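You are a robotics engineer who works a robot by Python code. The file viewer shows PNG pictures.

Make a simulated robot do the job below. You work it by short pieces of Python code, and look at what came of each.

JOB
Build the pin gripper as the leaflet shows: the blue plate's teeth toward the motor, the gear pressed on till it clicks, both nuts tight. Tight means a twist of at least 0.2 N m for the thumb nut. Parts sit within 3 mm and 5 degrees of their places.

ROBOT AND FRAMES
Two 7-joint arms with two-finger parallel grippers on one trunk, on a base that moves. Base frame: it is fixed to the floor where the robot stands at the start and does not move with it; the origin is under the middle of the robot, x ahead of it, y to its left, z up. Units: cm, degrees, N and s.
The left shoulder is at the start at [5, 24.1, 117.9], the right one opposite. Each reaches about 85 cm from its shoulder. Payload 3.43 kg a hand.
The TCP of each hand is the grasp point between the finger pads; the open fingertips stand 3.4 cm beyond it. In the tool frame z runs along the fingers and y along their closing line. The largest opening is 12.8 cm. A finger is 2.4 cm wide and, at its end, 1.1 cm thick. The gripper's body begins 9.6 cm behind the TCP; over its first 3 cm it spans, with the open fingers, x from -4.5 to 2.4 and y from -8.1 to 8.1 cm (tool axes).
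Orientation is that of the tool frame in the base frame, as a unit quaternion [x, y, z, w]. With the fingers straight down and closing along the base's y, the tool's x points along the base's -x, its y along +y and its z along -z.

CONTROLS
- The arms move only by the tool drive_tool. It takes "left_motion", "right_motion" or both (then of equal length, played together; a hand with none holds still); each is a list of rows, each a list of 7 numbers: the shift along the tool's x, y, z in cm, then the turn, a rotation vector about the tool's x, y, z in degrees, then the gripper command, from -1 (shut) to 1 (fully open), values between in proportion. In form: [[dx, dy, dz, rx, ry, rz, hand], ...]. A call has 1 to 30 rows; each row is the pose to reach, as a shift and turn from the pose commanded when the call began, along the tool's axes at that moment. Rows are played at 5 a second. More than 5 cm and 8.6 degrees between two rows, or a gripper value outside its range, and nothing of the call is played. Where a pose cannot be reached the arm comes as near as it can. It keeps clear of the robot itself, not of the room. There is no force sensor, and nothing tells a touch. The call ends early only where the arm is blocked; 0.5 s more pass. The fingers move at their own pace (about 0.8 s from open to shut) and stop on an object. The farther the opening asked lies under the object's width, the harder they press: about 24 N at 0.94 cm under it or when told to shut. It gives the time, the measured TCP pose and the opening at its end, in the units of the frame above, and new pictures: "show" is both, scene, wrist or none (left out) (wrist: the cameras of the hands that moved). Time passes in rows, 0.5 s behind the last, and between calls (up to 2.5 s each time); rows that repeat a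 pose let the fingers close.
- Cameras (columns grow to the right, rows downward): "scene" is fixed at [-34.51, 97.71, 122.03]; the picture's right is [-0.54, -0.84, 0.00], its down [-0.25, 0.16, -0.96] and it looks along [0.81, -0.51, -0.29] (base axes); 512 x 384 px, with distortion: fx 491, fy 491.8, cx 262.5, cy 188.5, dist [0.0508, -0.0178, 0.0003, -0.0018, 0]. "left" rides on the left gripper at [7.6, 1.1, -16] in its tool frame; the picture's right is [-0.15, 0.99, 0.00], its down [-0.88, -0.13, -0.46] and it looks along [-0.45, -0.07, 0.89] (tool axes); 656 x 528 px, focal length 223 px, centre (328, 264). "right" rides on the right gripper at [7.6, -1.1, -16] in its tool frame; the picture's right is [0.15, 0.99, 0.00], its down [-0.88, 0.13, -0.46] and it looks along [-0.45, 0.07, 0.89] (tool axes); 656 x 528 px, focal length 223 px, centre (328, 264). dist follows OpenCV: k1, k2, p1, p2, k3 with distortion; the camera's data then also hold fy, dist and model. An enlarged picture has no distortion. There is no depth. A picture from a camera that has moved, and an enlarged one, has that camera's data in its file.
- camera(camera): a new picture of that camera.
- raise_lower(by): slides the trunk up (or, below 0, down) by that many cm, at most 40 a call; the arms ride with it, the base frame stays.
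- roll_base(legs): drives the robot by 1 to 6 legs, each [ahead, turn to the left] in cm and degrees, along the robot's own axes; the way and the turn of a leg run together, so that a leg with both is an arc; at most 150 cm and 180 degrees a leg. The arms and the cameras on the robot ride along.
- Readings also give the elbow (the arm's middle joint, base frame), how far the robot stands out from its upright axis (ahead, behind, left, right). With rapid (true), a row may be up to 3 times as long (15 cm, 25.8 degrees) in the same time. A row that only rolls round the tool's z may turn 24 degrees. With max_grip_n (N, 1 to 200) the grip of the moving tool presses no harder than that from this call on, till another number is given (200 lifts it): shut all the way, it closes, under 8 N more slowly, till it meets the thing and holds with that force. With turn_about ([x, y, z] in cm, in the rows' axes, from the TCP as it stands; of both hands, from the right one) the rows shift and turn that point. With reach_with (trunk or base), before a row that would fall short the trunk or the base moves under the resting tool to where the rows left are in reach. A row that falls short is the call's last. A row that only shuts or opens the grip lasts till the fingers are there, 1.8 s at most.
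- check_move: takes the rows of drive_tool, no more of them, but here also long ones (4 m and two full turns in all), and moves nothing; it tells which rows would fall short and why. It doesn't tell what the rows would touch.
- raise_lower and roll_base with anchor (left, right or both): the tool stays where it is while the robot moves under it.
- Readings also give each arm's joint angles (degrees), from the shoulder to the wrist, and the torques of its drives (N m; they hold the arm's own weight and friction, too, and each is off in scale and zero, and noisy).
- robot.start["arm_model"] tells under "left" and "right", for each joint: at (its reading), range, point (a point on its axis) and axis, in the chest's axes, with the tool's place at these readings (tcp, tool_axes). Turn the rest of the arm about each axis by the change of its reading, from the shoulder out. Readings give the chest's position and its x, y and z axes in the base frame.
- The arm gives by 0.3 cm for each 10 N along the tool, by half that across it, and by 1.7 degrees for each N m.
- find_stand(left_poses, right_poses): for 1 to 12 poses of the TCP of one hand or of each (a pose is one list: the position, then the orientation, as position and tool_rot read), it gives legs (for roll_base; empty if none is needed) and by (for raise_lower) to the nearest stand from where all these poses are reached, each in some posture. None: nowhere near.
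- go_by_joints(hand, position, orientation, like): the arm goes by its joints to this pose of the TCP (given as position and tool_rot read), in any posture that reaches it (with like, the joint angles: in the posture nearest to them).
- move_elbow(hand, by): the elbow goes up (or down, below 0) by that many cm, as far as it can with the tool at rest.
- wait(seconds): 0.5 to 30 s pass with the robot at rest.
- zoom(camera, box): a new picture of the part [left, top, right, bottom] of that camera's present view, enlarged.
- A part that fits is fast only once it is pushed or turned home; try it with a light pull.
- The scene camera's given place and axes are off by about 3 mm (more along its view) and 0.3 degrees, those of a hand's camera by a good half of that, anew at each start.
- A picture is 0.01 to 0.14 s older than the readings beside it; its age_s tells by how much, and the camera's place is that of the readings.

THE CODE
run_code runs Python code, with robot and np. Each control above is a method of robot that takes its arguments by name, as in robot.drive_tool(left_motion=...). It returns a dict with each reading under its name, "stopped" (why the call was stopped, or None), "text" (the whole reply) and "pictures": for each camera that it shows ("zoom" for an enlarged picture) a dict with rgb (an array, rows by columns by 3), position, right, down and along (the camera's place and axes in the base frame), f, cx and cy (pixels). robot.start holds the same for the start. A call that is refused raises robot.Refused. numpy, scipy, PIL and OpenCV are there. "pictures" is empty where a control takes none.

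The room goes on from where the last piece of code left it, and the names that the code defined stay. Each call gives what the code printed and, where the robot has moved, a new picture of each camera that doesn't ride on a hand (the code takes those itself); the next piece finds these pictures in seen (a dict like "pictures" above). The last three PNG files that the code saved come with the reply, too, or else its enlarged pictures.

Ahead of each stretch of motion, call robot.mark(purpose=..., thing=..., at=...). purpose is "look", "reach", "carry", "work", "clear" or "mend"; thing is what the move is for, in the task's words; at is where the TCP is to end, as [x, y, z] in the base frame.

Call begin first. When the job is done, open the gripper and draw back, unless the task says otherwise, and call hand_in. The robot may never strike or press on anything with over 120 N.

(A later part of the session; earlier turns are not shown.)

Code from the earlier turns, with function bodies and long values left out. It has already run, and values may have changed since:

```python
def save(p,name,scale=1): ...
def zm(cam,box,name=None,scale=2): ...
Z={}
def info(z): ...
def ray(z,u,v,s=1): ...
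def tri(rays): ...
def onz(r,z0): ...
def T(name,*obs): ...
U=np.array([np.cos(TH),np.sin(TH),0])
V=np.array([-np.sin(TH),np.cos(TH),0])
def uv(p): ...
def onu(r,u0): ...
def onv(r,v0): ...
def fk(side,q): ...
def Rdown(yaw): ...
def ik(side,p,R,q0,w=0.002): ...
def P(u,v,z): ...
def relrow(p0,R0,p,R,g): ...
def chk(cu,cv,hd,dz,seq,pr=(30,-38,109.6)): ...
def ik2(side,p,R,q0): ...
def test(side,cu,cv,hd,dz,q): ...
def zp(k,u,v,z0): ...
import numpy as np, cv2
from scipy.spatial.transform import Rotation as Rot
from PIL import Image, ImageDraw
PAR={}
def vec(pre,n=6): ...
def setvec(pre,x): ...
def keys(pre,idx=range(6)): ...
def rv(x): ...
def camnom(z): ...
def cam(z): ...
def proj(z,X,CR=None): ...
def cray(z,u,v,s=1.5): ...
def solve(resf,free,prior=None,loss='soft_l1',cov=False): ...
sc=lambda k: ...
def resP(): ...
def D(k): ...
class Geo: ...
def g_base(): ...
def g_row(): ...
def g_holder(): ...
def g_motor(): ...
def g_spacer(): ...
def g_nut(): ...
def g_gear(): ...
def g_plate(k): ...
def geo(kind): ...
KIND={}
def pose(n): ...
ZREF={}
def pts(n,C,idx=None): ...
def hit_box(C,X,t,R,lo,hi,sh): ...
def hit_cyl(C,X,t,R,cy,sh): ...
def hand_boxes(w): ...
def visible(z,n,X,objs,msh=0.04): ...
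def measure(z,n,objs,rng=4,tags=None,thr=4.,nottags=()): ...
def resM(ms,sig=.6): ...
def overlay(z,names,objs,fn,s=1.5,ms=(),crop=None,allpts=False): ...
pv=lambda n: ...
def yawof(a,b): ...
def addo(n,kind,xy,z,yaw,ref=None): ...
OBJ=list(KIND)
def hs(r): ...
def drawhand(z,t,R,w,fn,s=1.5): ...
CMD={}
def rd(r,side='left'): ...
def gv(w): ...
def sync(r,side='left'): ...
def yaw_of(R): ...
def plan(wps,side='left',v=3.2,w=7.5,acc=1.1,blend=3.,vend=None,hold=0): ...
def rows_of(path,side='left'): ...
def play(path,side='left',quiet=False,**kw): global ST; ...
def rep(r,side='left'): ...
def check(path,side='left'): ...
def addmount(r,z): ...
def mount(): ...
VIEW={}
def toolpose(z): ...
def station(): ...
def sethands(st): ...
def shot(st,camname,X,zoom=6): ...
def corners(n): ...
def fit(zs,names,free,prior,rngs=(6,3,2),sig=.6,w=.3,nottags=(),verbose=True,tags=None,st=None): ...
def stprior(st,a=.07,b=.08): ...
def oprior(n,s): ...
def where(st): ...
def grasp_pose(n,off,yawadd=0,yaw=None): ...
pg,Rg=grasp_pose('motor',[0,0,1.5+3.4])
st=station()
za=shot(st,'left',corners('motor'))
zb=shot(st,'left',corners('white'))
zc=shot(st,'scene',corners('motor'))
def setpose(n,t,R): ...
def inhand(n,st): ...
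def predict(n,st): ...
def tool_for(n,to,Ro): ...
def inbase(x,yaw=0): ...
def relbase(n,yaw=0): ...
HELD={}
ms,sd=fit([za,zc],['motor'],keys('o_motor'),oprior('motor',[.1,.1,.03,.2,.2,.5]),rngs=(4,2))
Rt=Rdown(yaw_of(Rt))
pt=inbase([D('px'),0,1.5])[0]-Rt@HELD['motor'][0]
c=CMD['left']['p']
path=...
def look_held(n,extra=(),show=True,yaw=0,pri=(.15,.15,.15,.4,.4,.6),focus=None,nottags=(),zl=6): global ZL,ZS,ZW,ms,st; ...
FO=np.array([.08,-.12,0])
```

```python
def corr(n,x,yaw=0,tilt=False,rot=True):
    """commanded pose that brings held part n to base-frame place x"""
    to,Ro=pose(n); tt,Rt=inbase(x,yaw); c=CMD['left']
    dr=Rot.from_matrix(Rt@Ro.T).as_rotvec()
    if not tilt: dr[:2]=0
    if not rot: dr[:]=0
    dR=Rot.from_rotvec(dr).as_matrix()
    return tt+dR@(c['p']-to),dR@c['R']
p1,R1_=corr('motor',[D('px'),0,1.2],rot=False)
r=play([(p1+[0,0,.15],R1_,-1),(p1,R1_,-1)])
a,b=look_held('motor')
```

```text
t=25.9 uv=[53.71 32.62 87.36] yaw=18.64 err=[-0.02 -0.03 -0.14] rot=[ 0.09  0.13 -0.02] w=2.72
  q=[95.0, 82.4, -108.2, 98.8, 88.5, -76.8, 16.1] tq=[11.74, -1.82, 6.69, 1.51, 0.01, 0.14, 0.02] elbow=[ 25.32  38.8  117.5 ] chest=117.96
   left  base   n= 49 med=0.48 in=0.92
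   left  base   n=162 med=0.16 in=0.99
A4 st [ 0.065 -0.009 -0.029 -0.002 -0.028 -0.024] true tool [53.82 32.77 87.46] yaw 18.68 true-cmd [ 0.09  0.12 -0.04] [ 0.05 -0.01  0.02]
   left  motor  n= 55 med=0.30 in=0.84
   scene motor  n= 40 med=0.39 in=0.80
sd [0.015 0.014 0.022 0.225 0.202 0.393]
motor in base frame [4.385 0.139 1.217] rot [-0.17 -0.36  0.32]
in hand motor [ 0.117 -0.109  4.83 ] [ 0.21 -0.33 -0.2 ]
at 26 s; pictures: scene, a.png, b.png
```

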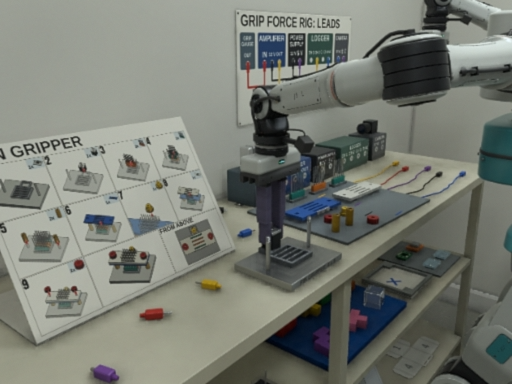

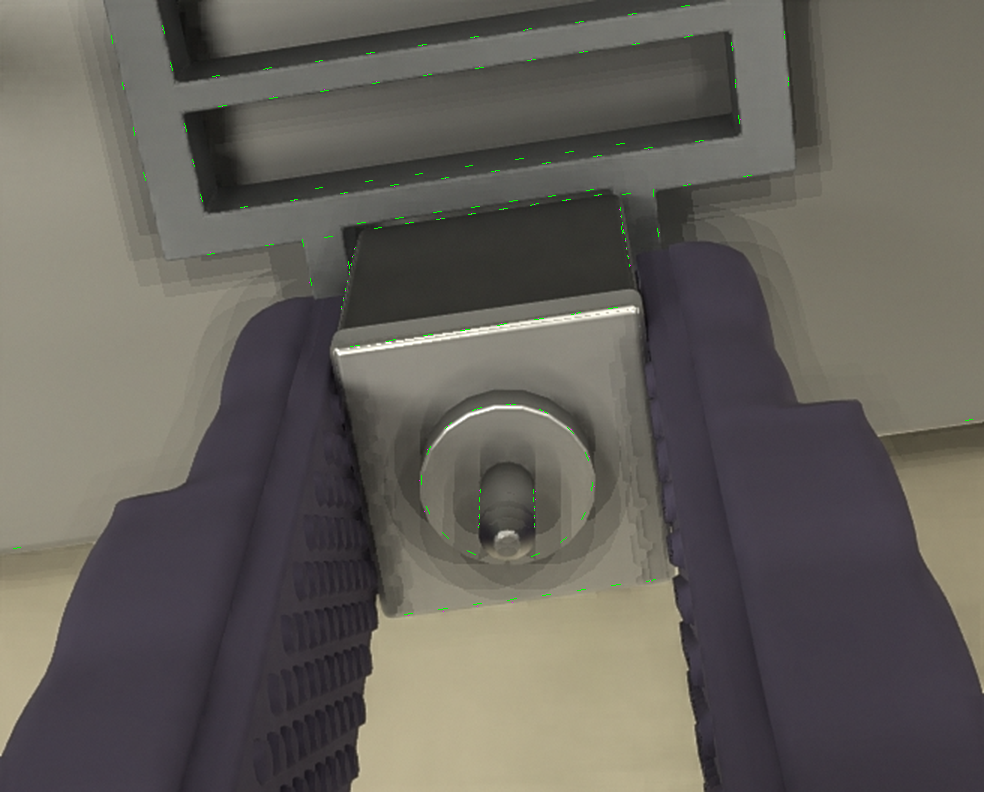

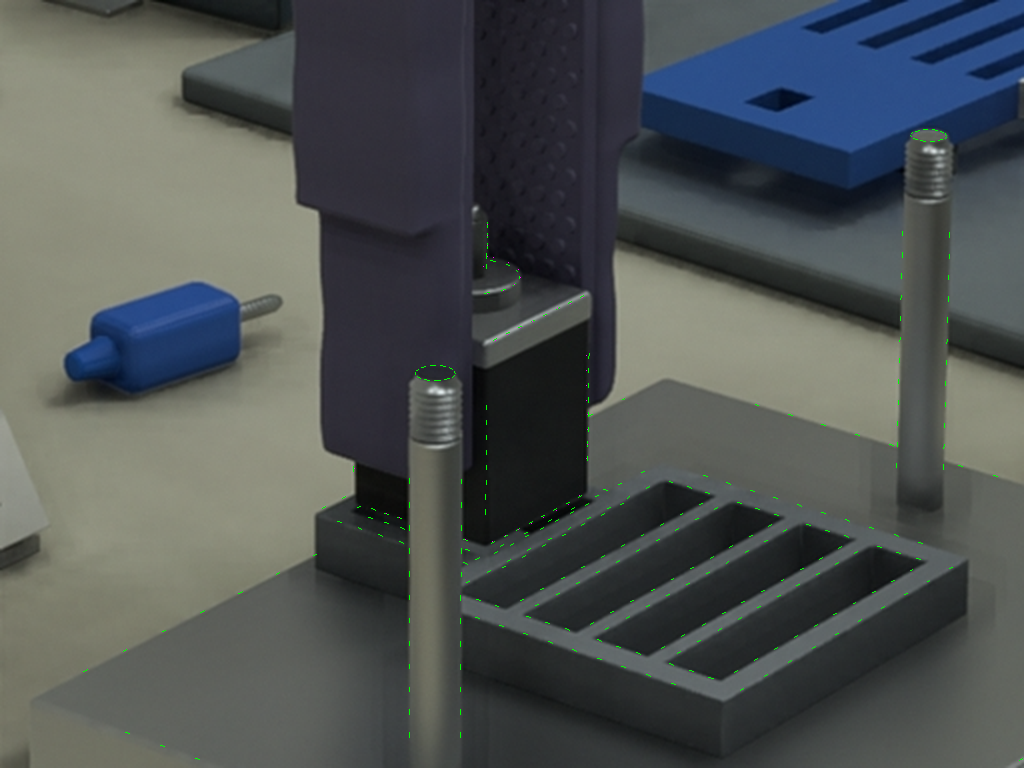

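```python
p1,R1_=corr('motor',[D('px'),0,1.12],rot=False)
r=play([(p1,R1_,-1)])
a,b=look_held('motor')
```

```text
t=26.3 uv=[53.78 32.55 87.36] yaw=18.64 err=[-0.    0.03 -0.04] rot=[ 0.09  0.13 -0.02] w=2.72
  q=[94.9, 82.2, -108.2, 99.0, 88.4, -76.7, 16.5] tq=[11.93, -1.64, 6.77, 1.45, 0.13, -0.05, -0.02] elbow=[ 25.02  38.99 117.88] chest=117.96
   left  base   n= 55 med=0.56 in=0.93
   left  base   n=172 med=0.17 in=0.99
A5 st [-0.093  0.072 -0.137  0.03   0.063  0.018] true tool [53.84 32.57 87.37] yaw 18.67 true-cmd [ 0.06  0.06 -0.03] [0.07 0.11 0.  ]
   left  motor  n= 55 med=0.40 in=0.80
   scene motor  n= 42 med=0.72 in=0.76
sd [0.015 0.015 0.026 0.234 0.201 0.385]
motor in base frame [ 4.42  -0.044  1.157] rot [ 0.12 -0.22  0.17]
in hand motor [ 0.093 -0.098  4.797] [-0.03 -0.3  -0.07]
at 26 s; pictures: scene, a.png, b.png
```

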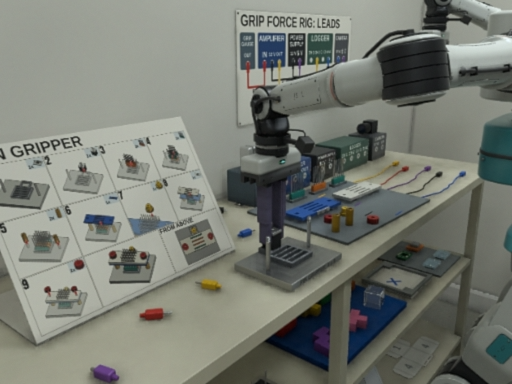

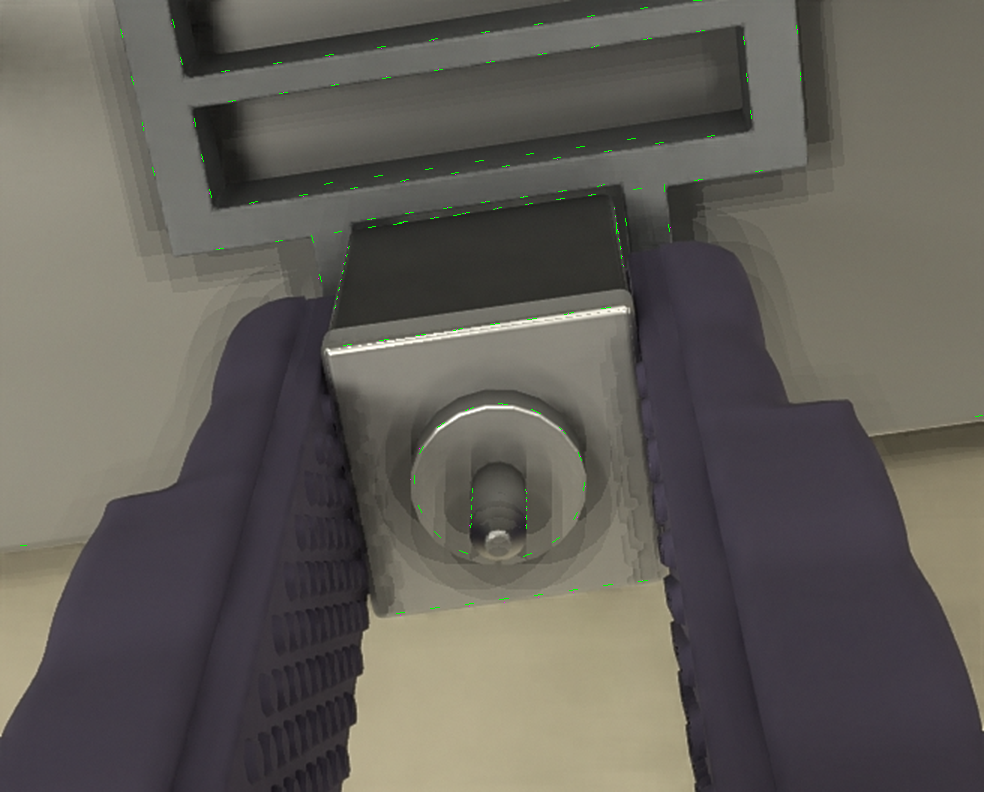

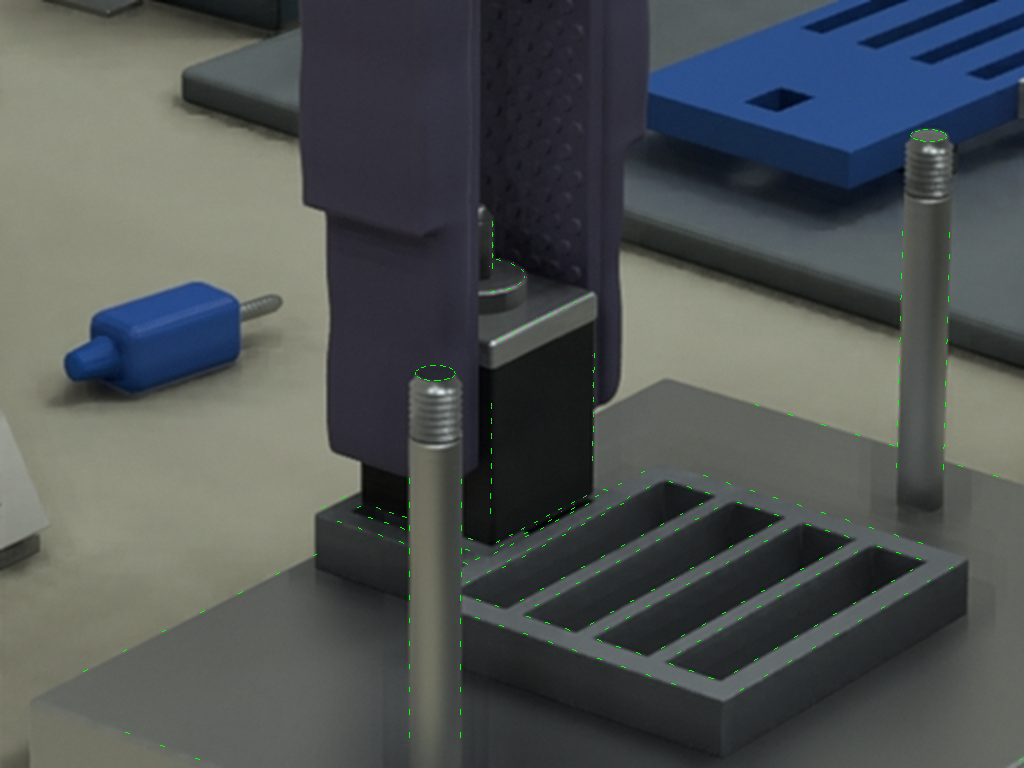

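```python
p1,R1_=corr('motor',[D('px')-.005,-.01,.6],rot=False)
c=CMD['left']['p']
r=play([(np.r_[p1[:2],c[2]-.2],R1_,-1),(p1,R1_,-1)])
a,b=look_held('motor')
```

```text
t=27.0 uv=[53.78 32.59 86.8 ] yaw=18.64 err=[-0.02  0.04 -0.05] rot=[ 0.09  0.13 -0.02] w=2.72
  q=[94.2, 81.9, -108.4, 98.5, 88.4, -75.8, 16.3] tq=[12.27, -1.25, 6.66, 1.68, 0.01, 0.15, 0.03] elbow=[ 25.44  38.74 117.76] chest=117.95
   left  base   n= 48 med=0.51 in=0.98
   left  base   n=160 med=0.19 in=1.00
A6 st [ 0.079  0.155 -0.106  0.071 -0.02  -0.003] true tool [53.88 32.68 86.83] yaw 18.70 true-cmd [ 0.08  0.13 -0.02] [0.07 0.06 0.04]
   left  motor  n= 48 med=0.44 in=0.79
   scene motor  n= 29 med=0.22 in=0.90
sd [0.024 0.016 0.026 0.252 0.322 0.411]
motor in base frame [4.445 0.066 0.708] rot [ 0.22 -0.4   0.36]
in hand motor [ 0.111 -0.094  4.703] [-0.14 -0.43 -0.22]
at 27 s; pictures: scene, a.png, b.png
```

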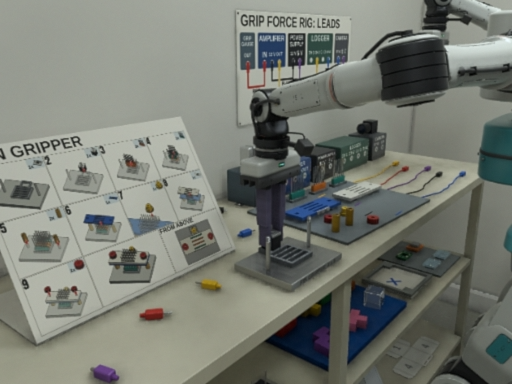

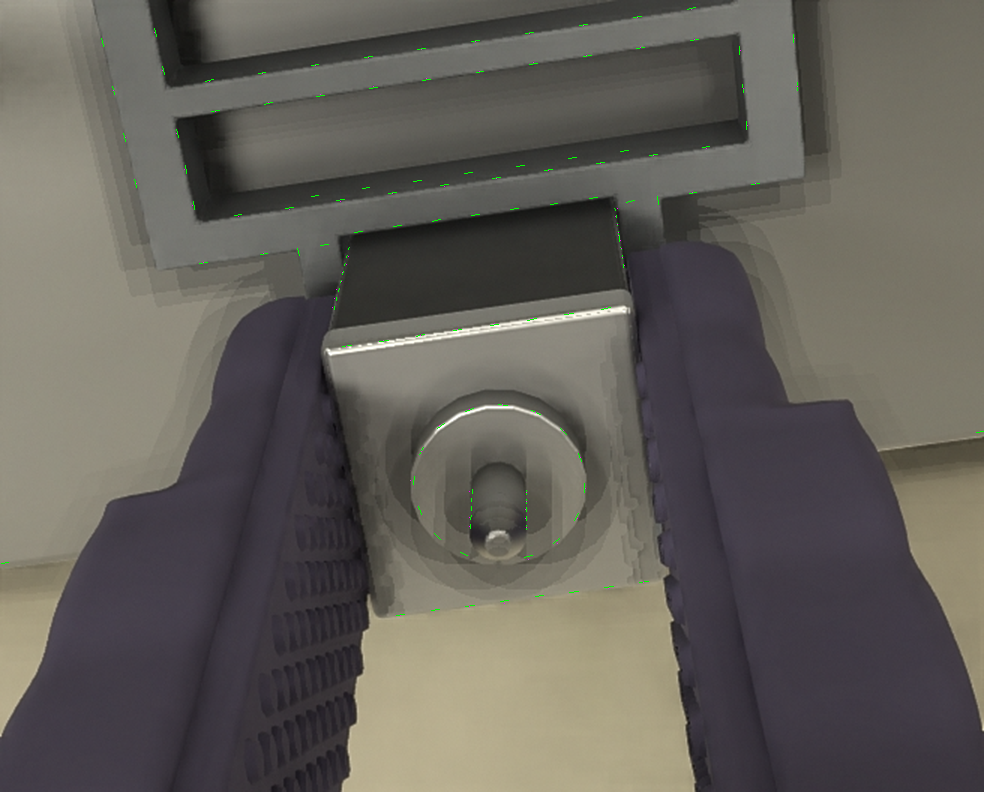

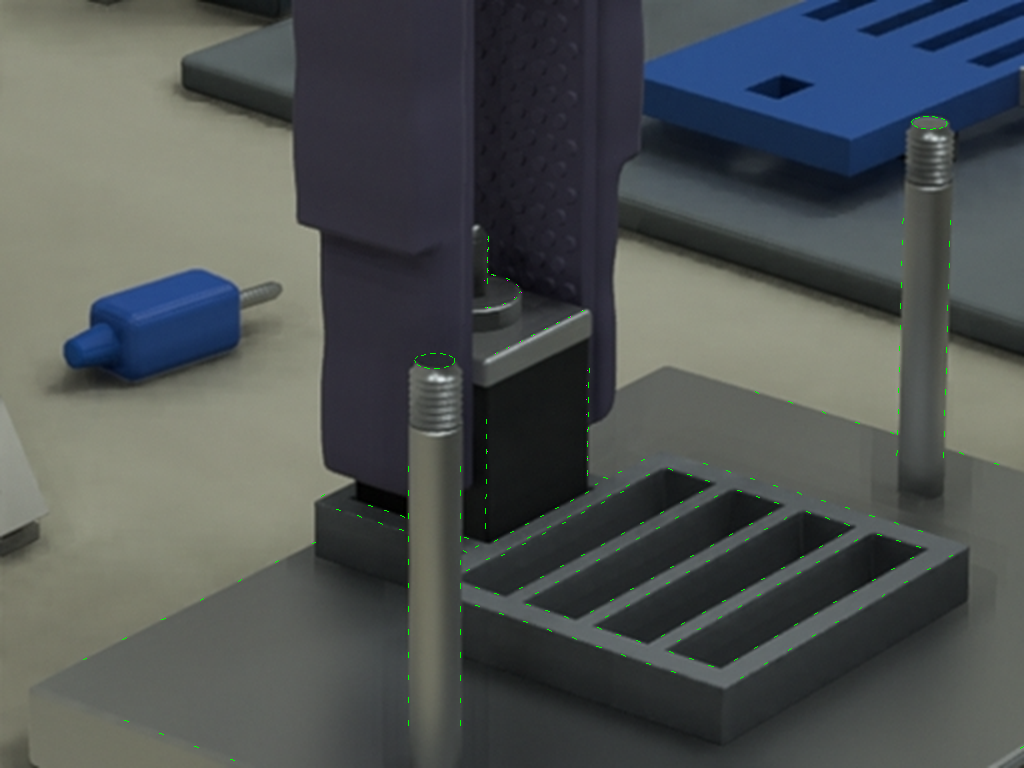

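```python
c=CMD['left']; p=c['p']-0.04*V; R_=c['R']
r=play([(p-[0,0,.35],R_,-1),(p-[0,0,.62],R_,-1),(p-[0,0,.62],R_,-1),(p-[0,0,.62],R_,gv(4.4))])
HELD['motor']=(np.array([.11,-.11,4.9]),HELD['motor'][1])
st=station(); setpose('motor',*inbase([D('px'),0,0]))
ZL=shot(st,'left',corners('motor')); ZW=shot(st,'left',corners('base')); ZS=shot(st,'scene',corners('motor'))
ms,sd=fit([ZL,ZW],['base'],keys('st_'+st),stprior(st),st=st,nottags=('posttop','plate')); where(st)
overlay(ZL,['base','motor'],OBJ,'a.png'); overlay(ZS,['base','motor'],OBJ,'b.png',2)
```

```text
t=28.3 uv=[53.75 32.44 86.2 ] yaw=18.64 err=[-0.05 -0.07 -0.03] rot=[ 0.21  0.15 -0.02] w=4.47
  q=[93.4, 81.6, -108.7, 98.3, 88.1, -74.7, 16.6] tq=[11.72, -0.54, 6.12, 1.3, 0.09, 0.08, -0.04] elbow=[ 25.2   38.87 117.76] chest=117.95
   left  base   n= 72 med=0.55 in=0.92
   left  base   n=183 med=0.21 in=0.97
A7 st [ 0.042  0.064 -0.168  0.026  0.009  0.002] true tool [53.88 32.59 86.14] yaw 18.71 true-cmd [ 0.08  0.08 -0.09] [0.2  0.11 0.05]
at 28 s; pictures: scene, a.png, b.png
```

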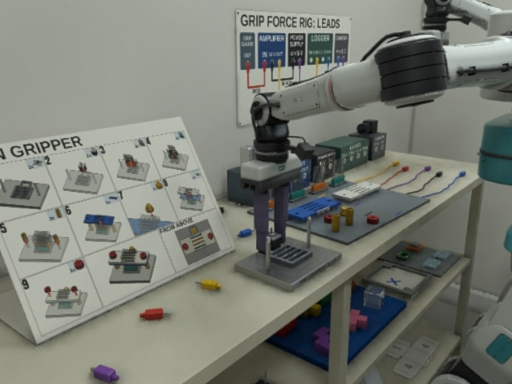

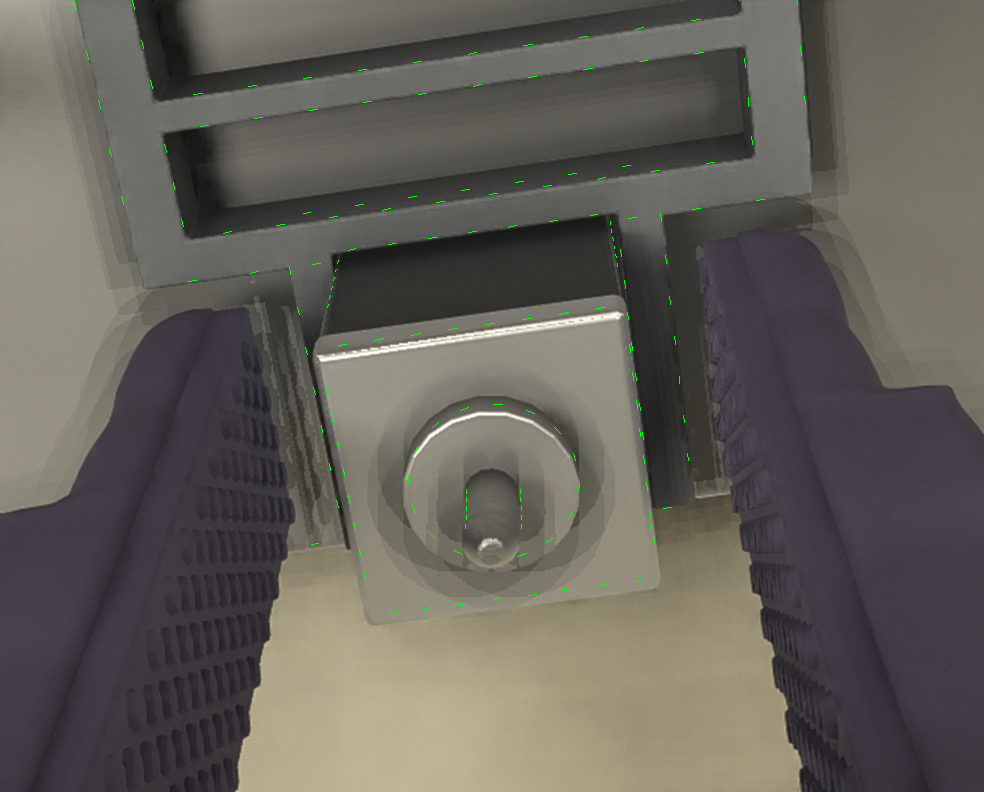

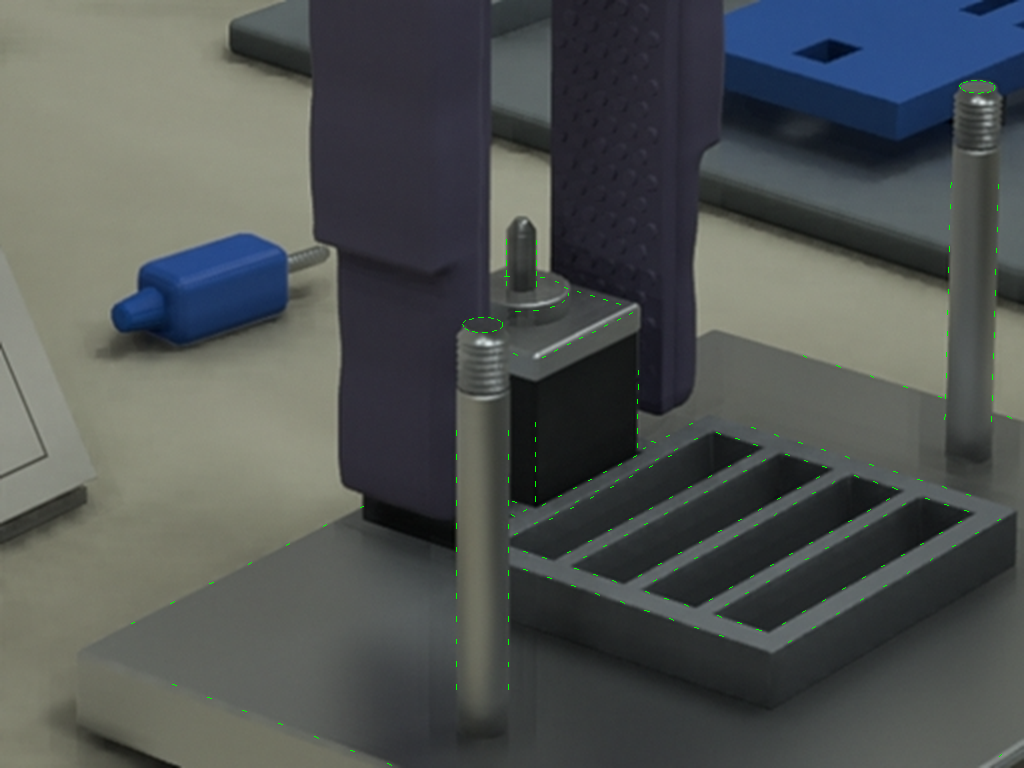

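```python
def onaxis(z,u,v,s,p):
    o,d=cray(z,u,v,s); t=((p-o)[:2]@d[:2])/(d[:2]@d[:2]); return o+t*d
print('tip now',onaxis(ZS,522,216,2,pose('motor')[0])[2]-pose('base')[0][2])
print('tip on mat',onaxis(Z['S_motor'],765,133,2,np.array([51.936,-3.066,0]))[2]-PAR['zmat'])
ms,sd=fit([ZL,ZS],['motor'],keys('o_motor'),oprior('motor',[.1,.1,.3,.5,.5,1]),rngs=(7,4,2)); relbase('motor')
overlay(ZS,['base','motor'],OBJ,'b.png',3,crop=[150,90,400,300])
z=Z['L2_base']; im=Image.fromarray(z['rgb']).crop([200,150,450,500]).resize((750,1050),Image.LANCZOS); im.save('a.png')
z=Z['R_base']; im=Image.fromarray(z['rgb']).crop([170,180,440,450]).resize((1080,1080),Image.LANCZOS); im.save('c.png')
```

```text
tip now 5.28738038553
tip on mat 5.210078470716184
   left  motor  n= 61 med=0.55 in=0.75
   scene motor  n= 41 med=0.13 in=0.85
motor in base frame [4.466 0.013 0.149] rot [ 0.15 -0.2   0.71]
at 28 s; pictures: b.png, a.png, c.png
```

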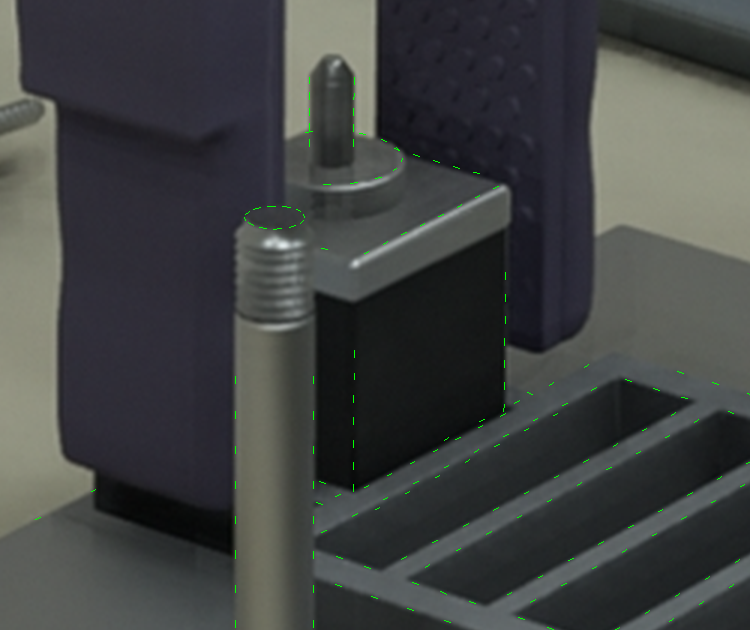

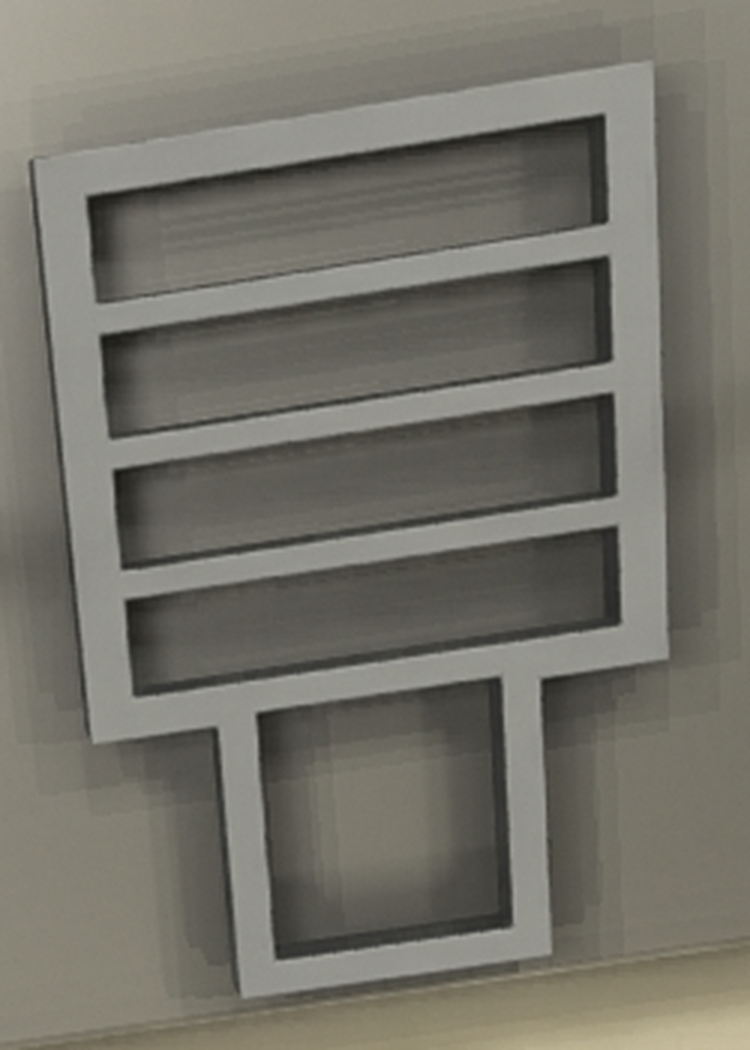

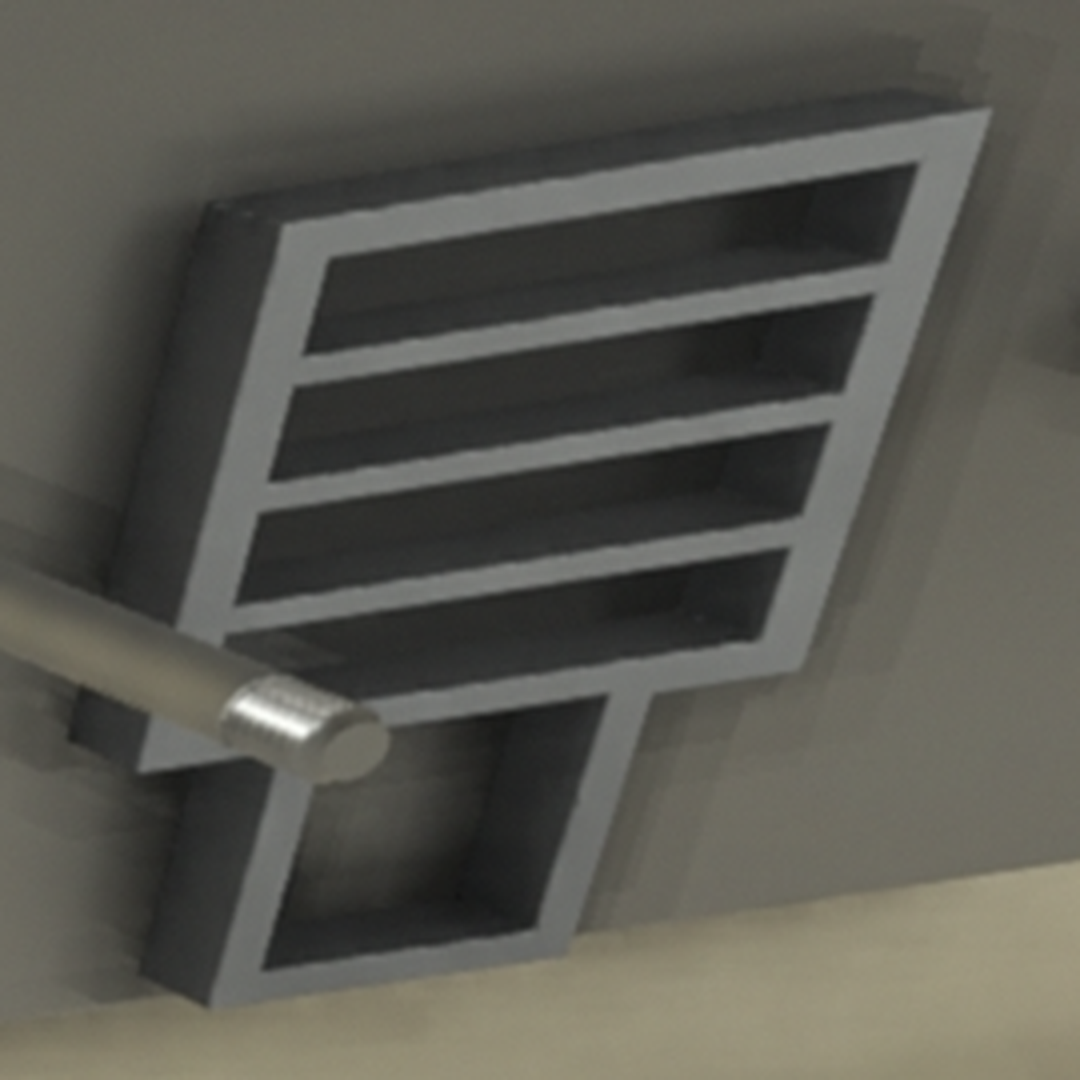

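```python
BIAS=.07*U+.08*V
def goto_grasp(n,off,wopen,zsafe,yawadd=0,yaw=None,w0=None,vd=1.6,zlift=None):
    pg,Rg=grasp_pose(n,off,yawadd,yaw); pg=pg-BIAS; c=CMD['left']
    g0=c['g'] if w0 is None else gv(w0)
    path=plan([([c['p'][0],c['p'][1],zlift or zsafe],c['R'],g0),([pg[0],pg[1],zsafe],Rg,gv(wopen)),(pg,Rg,gv(wopen))],v=[3,4.2,vd],acc=.9,blend=[2.5,2.5],hold=1)
    return path,pg,Rg
path,pg,Rg=goto_grasp('r1',[0,0,1.3+3.4],7.3,94.5)
path+=[(pg,Rg,-1.)]
check(path)
for p,R,g in path: print(uv(p),round((g+1)*6.4,1),end=' ')
```

```text
21 rows; every row is in reach
[53.8  32.51 86.64] 4.4 [53.8  32.51 87.87] 4.4 [53.8  32.51 89.91] 4.4 [53.83 32.47 92.67] 4.4 [55.07 30.84 94.48] 4.6 [57.3 27.9 94.5] 5.0 [59.73 24.71 94.5 ] 5.4 [62.15 21.52 94.5 ] 5.8 [64.57 18.33 94.5 ] 6.2 [66.89 15.28 94.5 ] 6.6 [68.75 12.83 94.5 ] 7.0 [70.09 11.07 94.24] 7.2 [70.7  10.27 93.07] 7.3 [70.79 10.15 91.56] 7.3 [70.79 10.15 90.04] 7.3 [70.79 10.15 88.51] 7.3 [70.79 10.15 86.98] 7.3 [70.79 10.15 85.76] 7.3 [70.79 10.15 85.35] 7.3 [70.79 10.15 85.35] 7.3 [70.79 10.15 85.35] 0.0
at 28 s; pictures: scene
```

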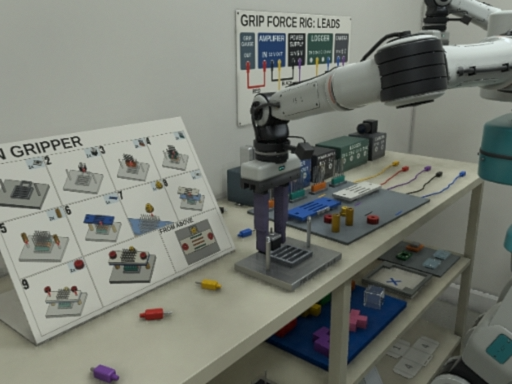

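```python
robot.mark(purpose='reach',thing='first orange pin row',at=[float(a) for a in pg])
r=play(path[:-1])
def look_static(n,others,show=True,scene=True):
    global st,ZL,ZS,ms
    st=station(); ZL=shot(st,'left',corners(n)); zs=[ZL]+[shot(st,'left',corners(m)) for m in others if KIND[m] not in('holder',)]
    ms,sd=fit(zs,[n]+list(others),keys('st_'+st),stprior(st),st=st,verbose=show)
    t,R=where(st); to,Ro=pose(n); print('part in finger frame',R.T@(to-t)-FO,'yaw diff',round(yaw_of(R)-PAR[f'o_{n}.5'],2))
    if show: overlay(ZL,[n]+list(others),OBJ,'a.png',ms=ms)
    if scene:
        ZS=shot(st,'scene',corners(n))
        if show: overlay(ZS,[n]+list(others),OBJ,'b.png',2)
look_static('r1',['h1','blue'])
```

```text
t=32.4 uv=[70.88 10.19 85.23] yaw=14.95 err=[ 0.1   0.04 -0.12] rot=[-0.13  0.1  -0.05] w=7.22
  q=[90.7, 34.7, -108.5, 69.8, 97.1, -73.3, 29.8] tq=[23.54, -0.69, 5.72, 1.0, 0.04, 0.14, -0.01] elbow=[ 45.75  24.81 117.14] chest=117.56
   left  r1     n=137 med=0.27 in=0.96
   left  h1     n= 27 med=0.32 in=1.00
   left  h1     n=  7 med=0.17 in=1.00
   left  blue   n=187 med=0.22 in=0.99
A8 st [ 0.093  0.008  0.034 -0.027 -0.049  0.019] true tool [70.89 10.3  85.3 ] yaw 14.96 true-cmd [ 0.1   0.15 -0.05] [-0.11  0.15 -0.04]
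part in finger frame [ 0.015 -0.065  4.648] yaw diff -0.04
at 32 s; pictures: scene, a.png, b.png
```

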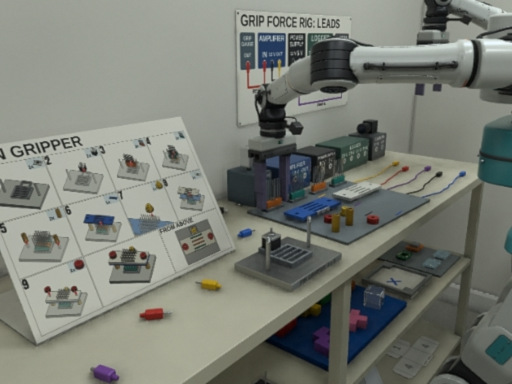

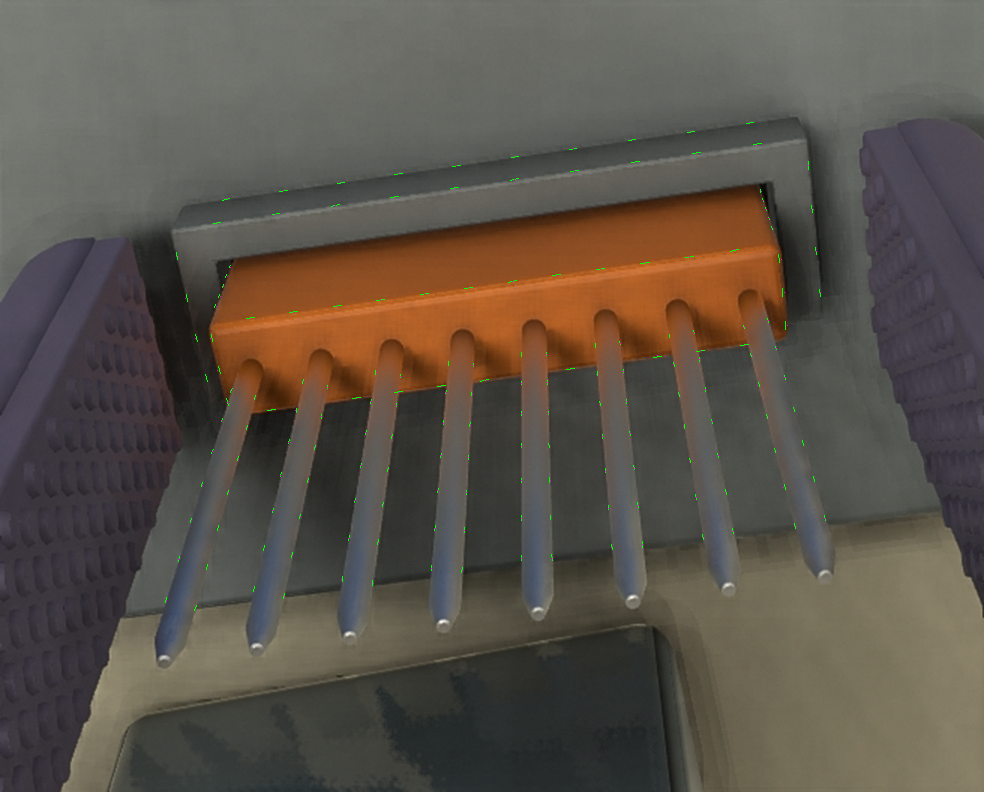

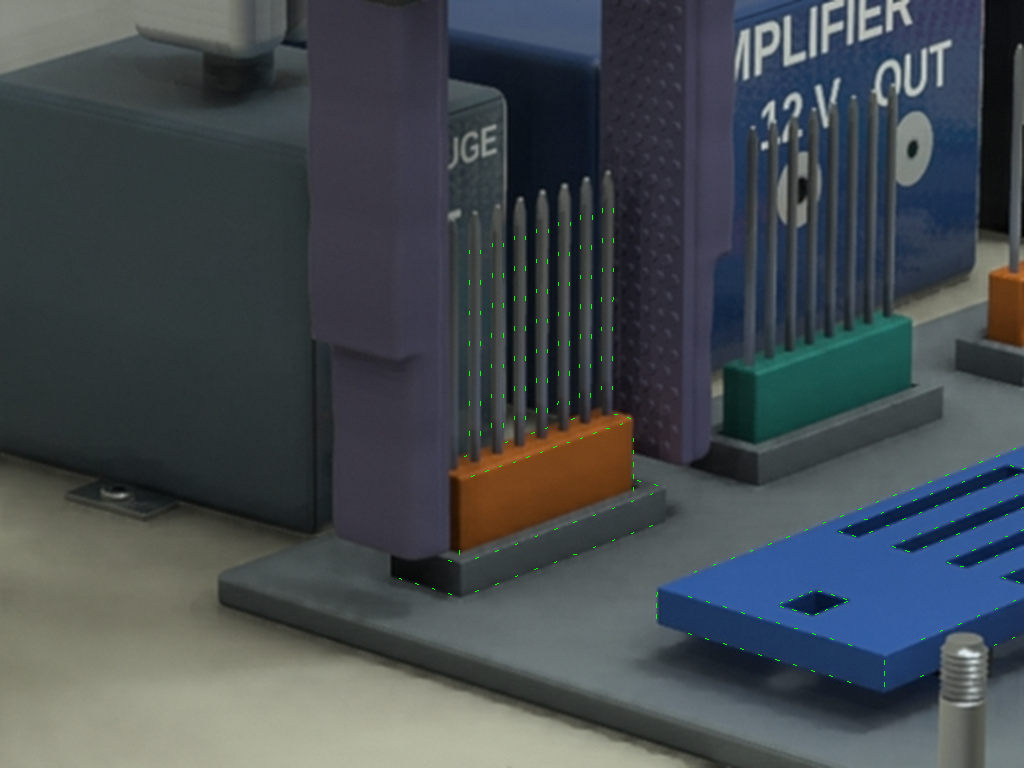

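```python
c=CMD['left']; r=play([(c['p'],c['R'],-1.)])
def after_grip(n,others):
    global st,ZL,ZS,ms
    st=station(); ZL=shot(st,'left',corners(n)); ZS=shot(st,'scene',corners(n)); zs=[ZL]+[shot(st,'left',corners(m)) for m in others if KIND[m] not in('holder',)]
    ms,sd=fit(zs,list(others),keys('st_'+st),stprior(st),st=st,verbose=False); where(st)
    setpose(n,*pose(n))
    ms,sd=fit([ZL,ZS],[n],keys('o_'+n),oprior(n,[.1,.1,.02,.5,.5,.8]),rngs=(6,3,2)); print(uv(pose(n)[0]),vec('o_'+n)); inhand(n,st)
def carry_path(n,x,zsafe,yaw=0,vd=1.8,blend=(3,2)):
    to,Ro=inbase(x,yaw); pt,Rt=tool_for(n,to,Ro); pt=pt-BIAS; c=CMD['left']
    return plan([([c['p'][0],c['p'][1],zsafe],c['R'],-1),([pt[0],pt[1],zsafe],Rt,-1),(pt,Rt,-1)],v=[2.6,4.0,vd],acc=.8,blend=list(blend),hold=2),pt,Rt
after_grip('r1',['h1','blue'])
assert 5.2<r['left_gripper_width']<5.7
path,pt,Rt=carry_path('r1',[.7,0,1.5],95.3); check(path)
robot.mark(purpose='carry',thing='first orange pin row',at=[float(a) for a in pt-[0,0,1.4]])
r=play(path)
a,b=look_held('r1',extra=['motor'])
```

```text
t=33.5 uv=[70.9  10.18 85.25] yaw=14.93 err=[ 0.11  0.03 -0.1 ] rot=[-0.11 -0.01 -0.07] w=5.5
  q=[90.7, 34.7, -108.5, 69.8, 97.1, -73.2, 29.9] tq=[23.22, -0.36, 5.6, 0.78, 0.1, 0.07, -0.02] elbow=[ 45.75  24.81 117.14] chest=117.56
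A9 st [ 0.096  0.021 -0.063  0.007 -0.041  0.02 ] true tool [70.92 10.28 85.21] yaw 14.93 true-cmd [ 0.13  0.13 -0.14] [-0.06  0.09 -0.07]
   left  r1     n=121 med=0.29 in=0.99
   scene r1     n= 97 med=0.23 in=0.97
[70.78 10.21 80.65] [63.833 32.25  80.654  0.02   0.055 15.134]
in hand r1 [ 0.118 -0.085  4.557] [-0.06 -0.05 -0.2 ]
21 rows; every row is in reach
t=37.8 uv=[50.11 32.53 87.39] yaw=18.42 err=[ 0.04 -0.01 -0.08] rot=[-0.1   0.29  0.05] w=5.5
  q=[98.1, 88.7, -110.7, 106.0, 86.8, -78.3, 16.8] tq=[10.58, -1.37, 6.47, 1.78, 0.12, -0.05, -0.05] elbow=[ 21.54  39.33 117.35] chest=117.83
   left  base   n= 73 med=0.66 in=0.75
   left  motor  n= 58 med=0.70 in=0.71
   left  base   n=147 med=0.35 in=0.96
   left  motor  n= 62 med=0.64 in=0.79
A10 st [ 0.113 -0.054 -0.097 -0.036 -0.021 -0.006] true tool [50.23 32.57 87.37] yaw 18.24 true-cmd [ 0.15  0.03 -0.11] [-0.16  0.36 -0.12]
   left  r1     n=138 med=0.23 in=0.99
   scene r1     n=104 med=0.29 in=0.98
sd [0.013 0.009 0.019 0.107 0.154 0.193]
r1 in base frame [ 0.782 -0.043  1.36 ] rot [-0.09  0.   -0.1 ]
in hand r1 [ 0.089 -0.076  4.589] [ 0.   -0.43 -0.22]
at 38 s; pictures: scene, a.png, b.png
```

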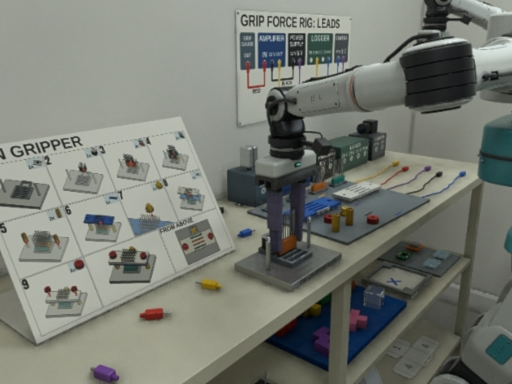

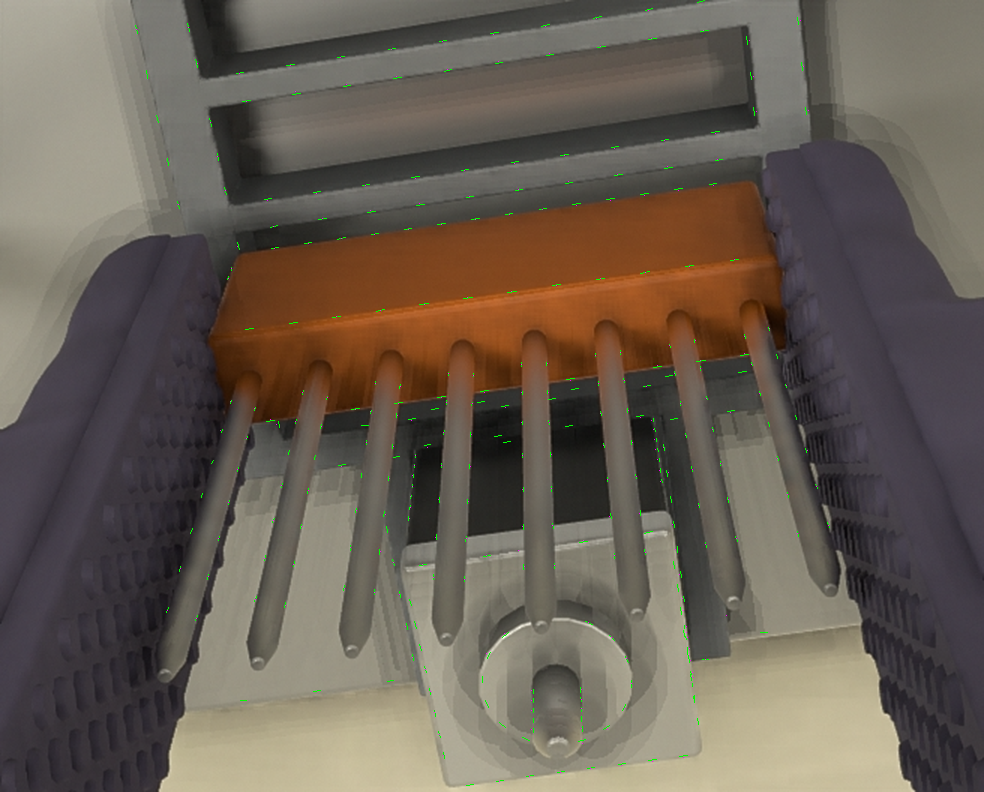

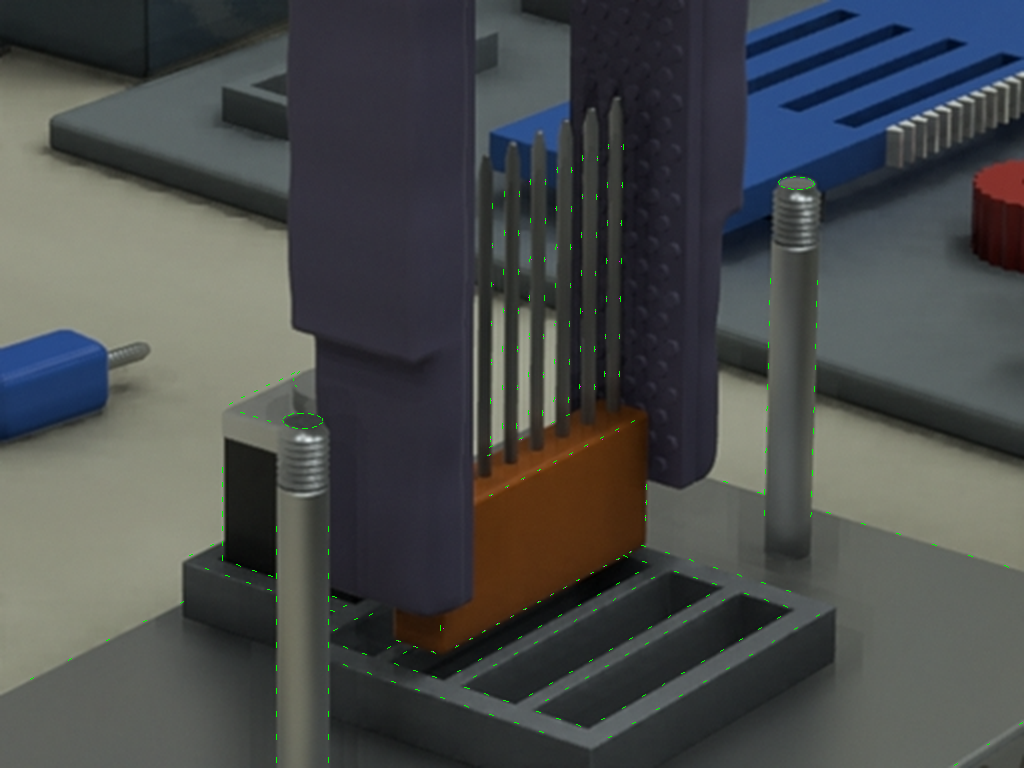

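```python
p1,R1_=corr('r1',[.715,-.025,1.14],rot=False)
r=play([(p1,R1_,-1),(p1,R1_,-1)])
a,b=look_held('r1',show=False)
overlay(ZL,['base','r1'],OBJ,'a.png')
```

```text
t=38.4 uv=[50.1  32.58 87.24] yaw=18.42 err=[ 0.09  0.03 -0.01] rot=[-0.1   0.29  0.05] w=5.5
  q=[98.0, 88.9, -110.7, 105.9, 86.7, -78.0, 16.6] tq=[9.22, -1.49, 6.04, 1.43, 0.04, 0.12, -0.09] elbow=[ 21.54  39.33 117.35] chest=117.83
A11 st [ 0.098  0.041 -0.106  0.017 -0.01   0.025] true tool [50.17 32.62 87.24] yaw 18.27 true-cmd [ 0.16  0.07 -0.01] [ 0.    0.28 -0.09]
sd [0.012 0.009 0.018 0.106 0.148 0.201]
r1 in base frame [0.733 0.023 1.25 ] rot [ 0.04 -0.05 -0.14]
in hand r1 [ 0.09  -0.073  4.573] [-0.   -0.38 -0.15]
at 38 s; pictures: scene, a.png
```

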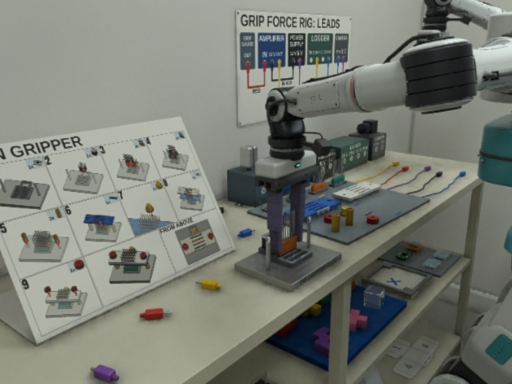

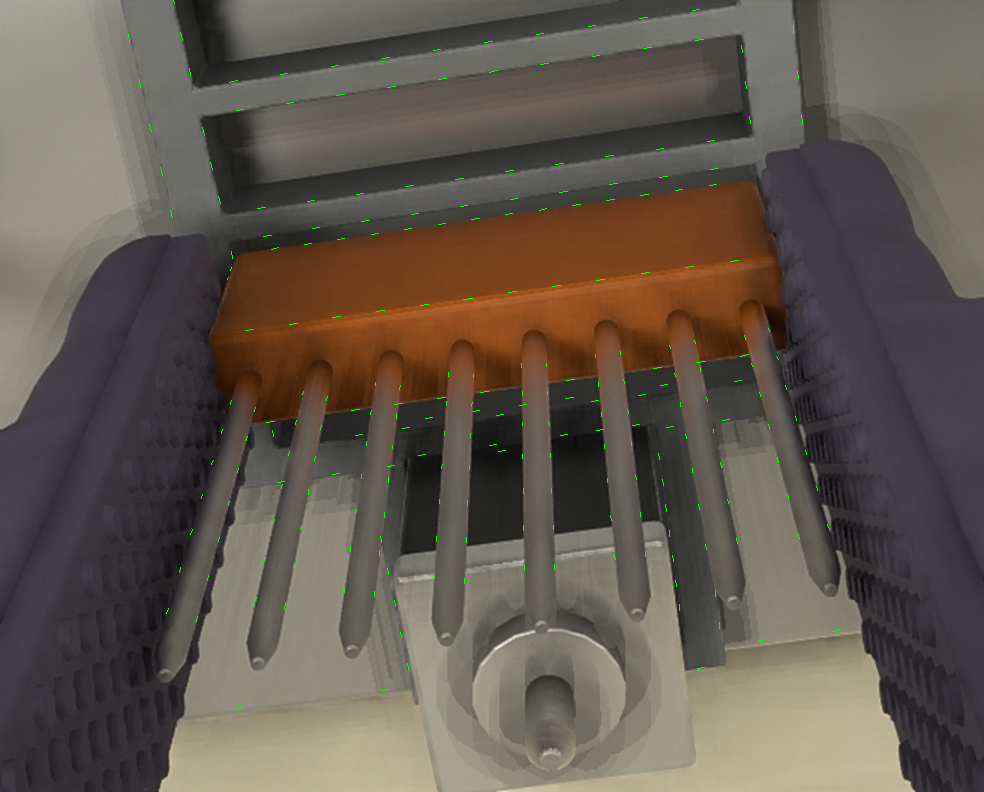

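```python
p1,R1_=corr('r1',[.70,-.02,.65],rot=False); c=CMD['left']['p']
r=play([(np.r_[p1[:2],c[2]-.25],R1_,-1),(p1,R1_,-1)])
a,b=look_held('r1',show=False)
overlay(ZL,['base','r1'],OBJ,'a.png'); overlay(ZS,['base','r1'],OBJ,'b.png',2)
```

```text
t=39.2 uv=[50.03 32.48 86.68] yaw=18.42 err=[ 0.06 -0.04  0.03] rot=[0.03 0.19 0.05] w=5.5
  q=[97.3, 88.8, -111.1, 106.0, 86.3, -76.9, 17.0] tq=[8.31, -0.94, 5.39, 1.93, 0.18, -0.3, -0.03] elbow=[ 21.54  39.33 117.35] chest=117.83
A12 st [ 0.064 -0.006 -0.009 -0.009 -0.024  0.013] true tool [50.13 32.58 86.61] yaw 18.29 true-cmd [ 0.16  0.07 -0.04] [-0.07  0.26 -0.07]
sd [0.019 0.009 0.024 0.115 0.214 0.221]
r1 in base frame [ 0.682 -0.008  0.648] rot [-0.    0.07 -0.08]
in hand r1 [ 0.108 -0.058  4.547] [-0.03 -0.25 -0.2 ]
at 39 s; pictures: scene, a.png, b.png
```

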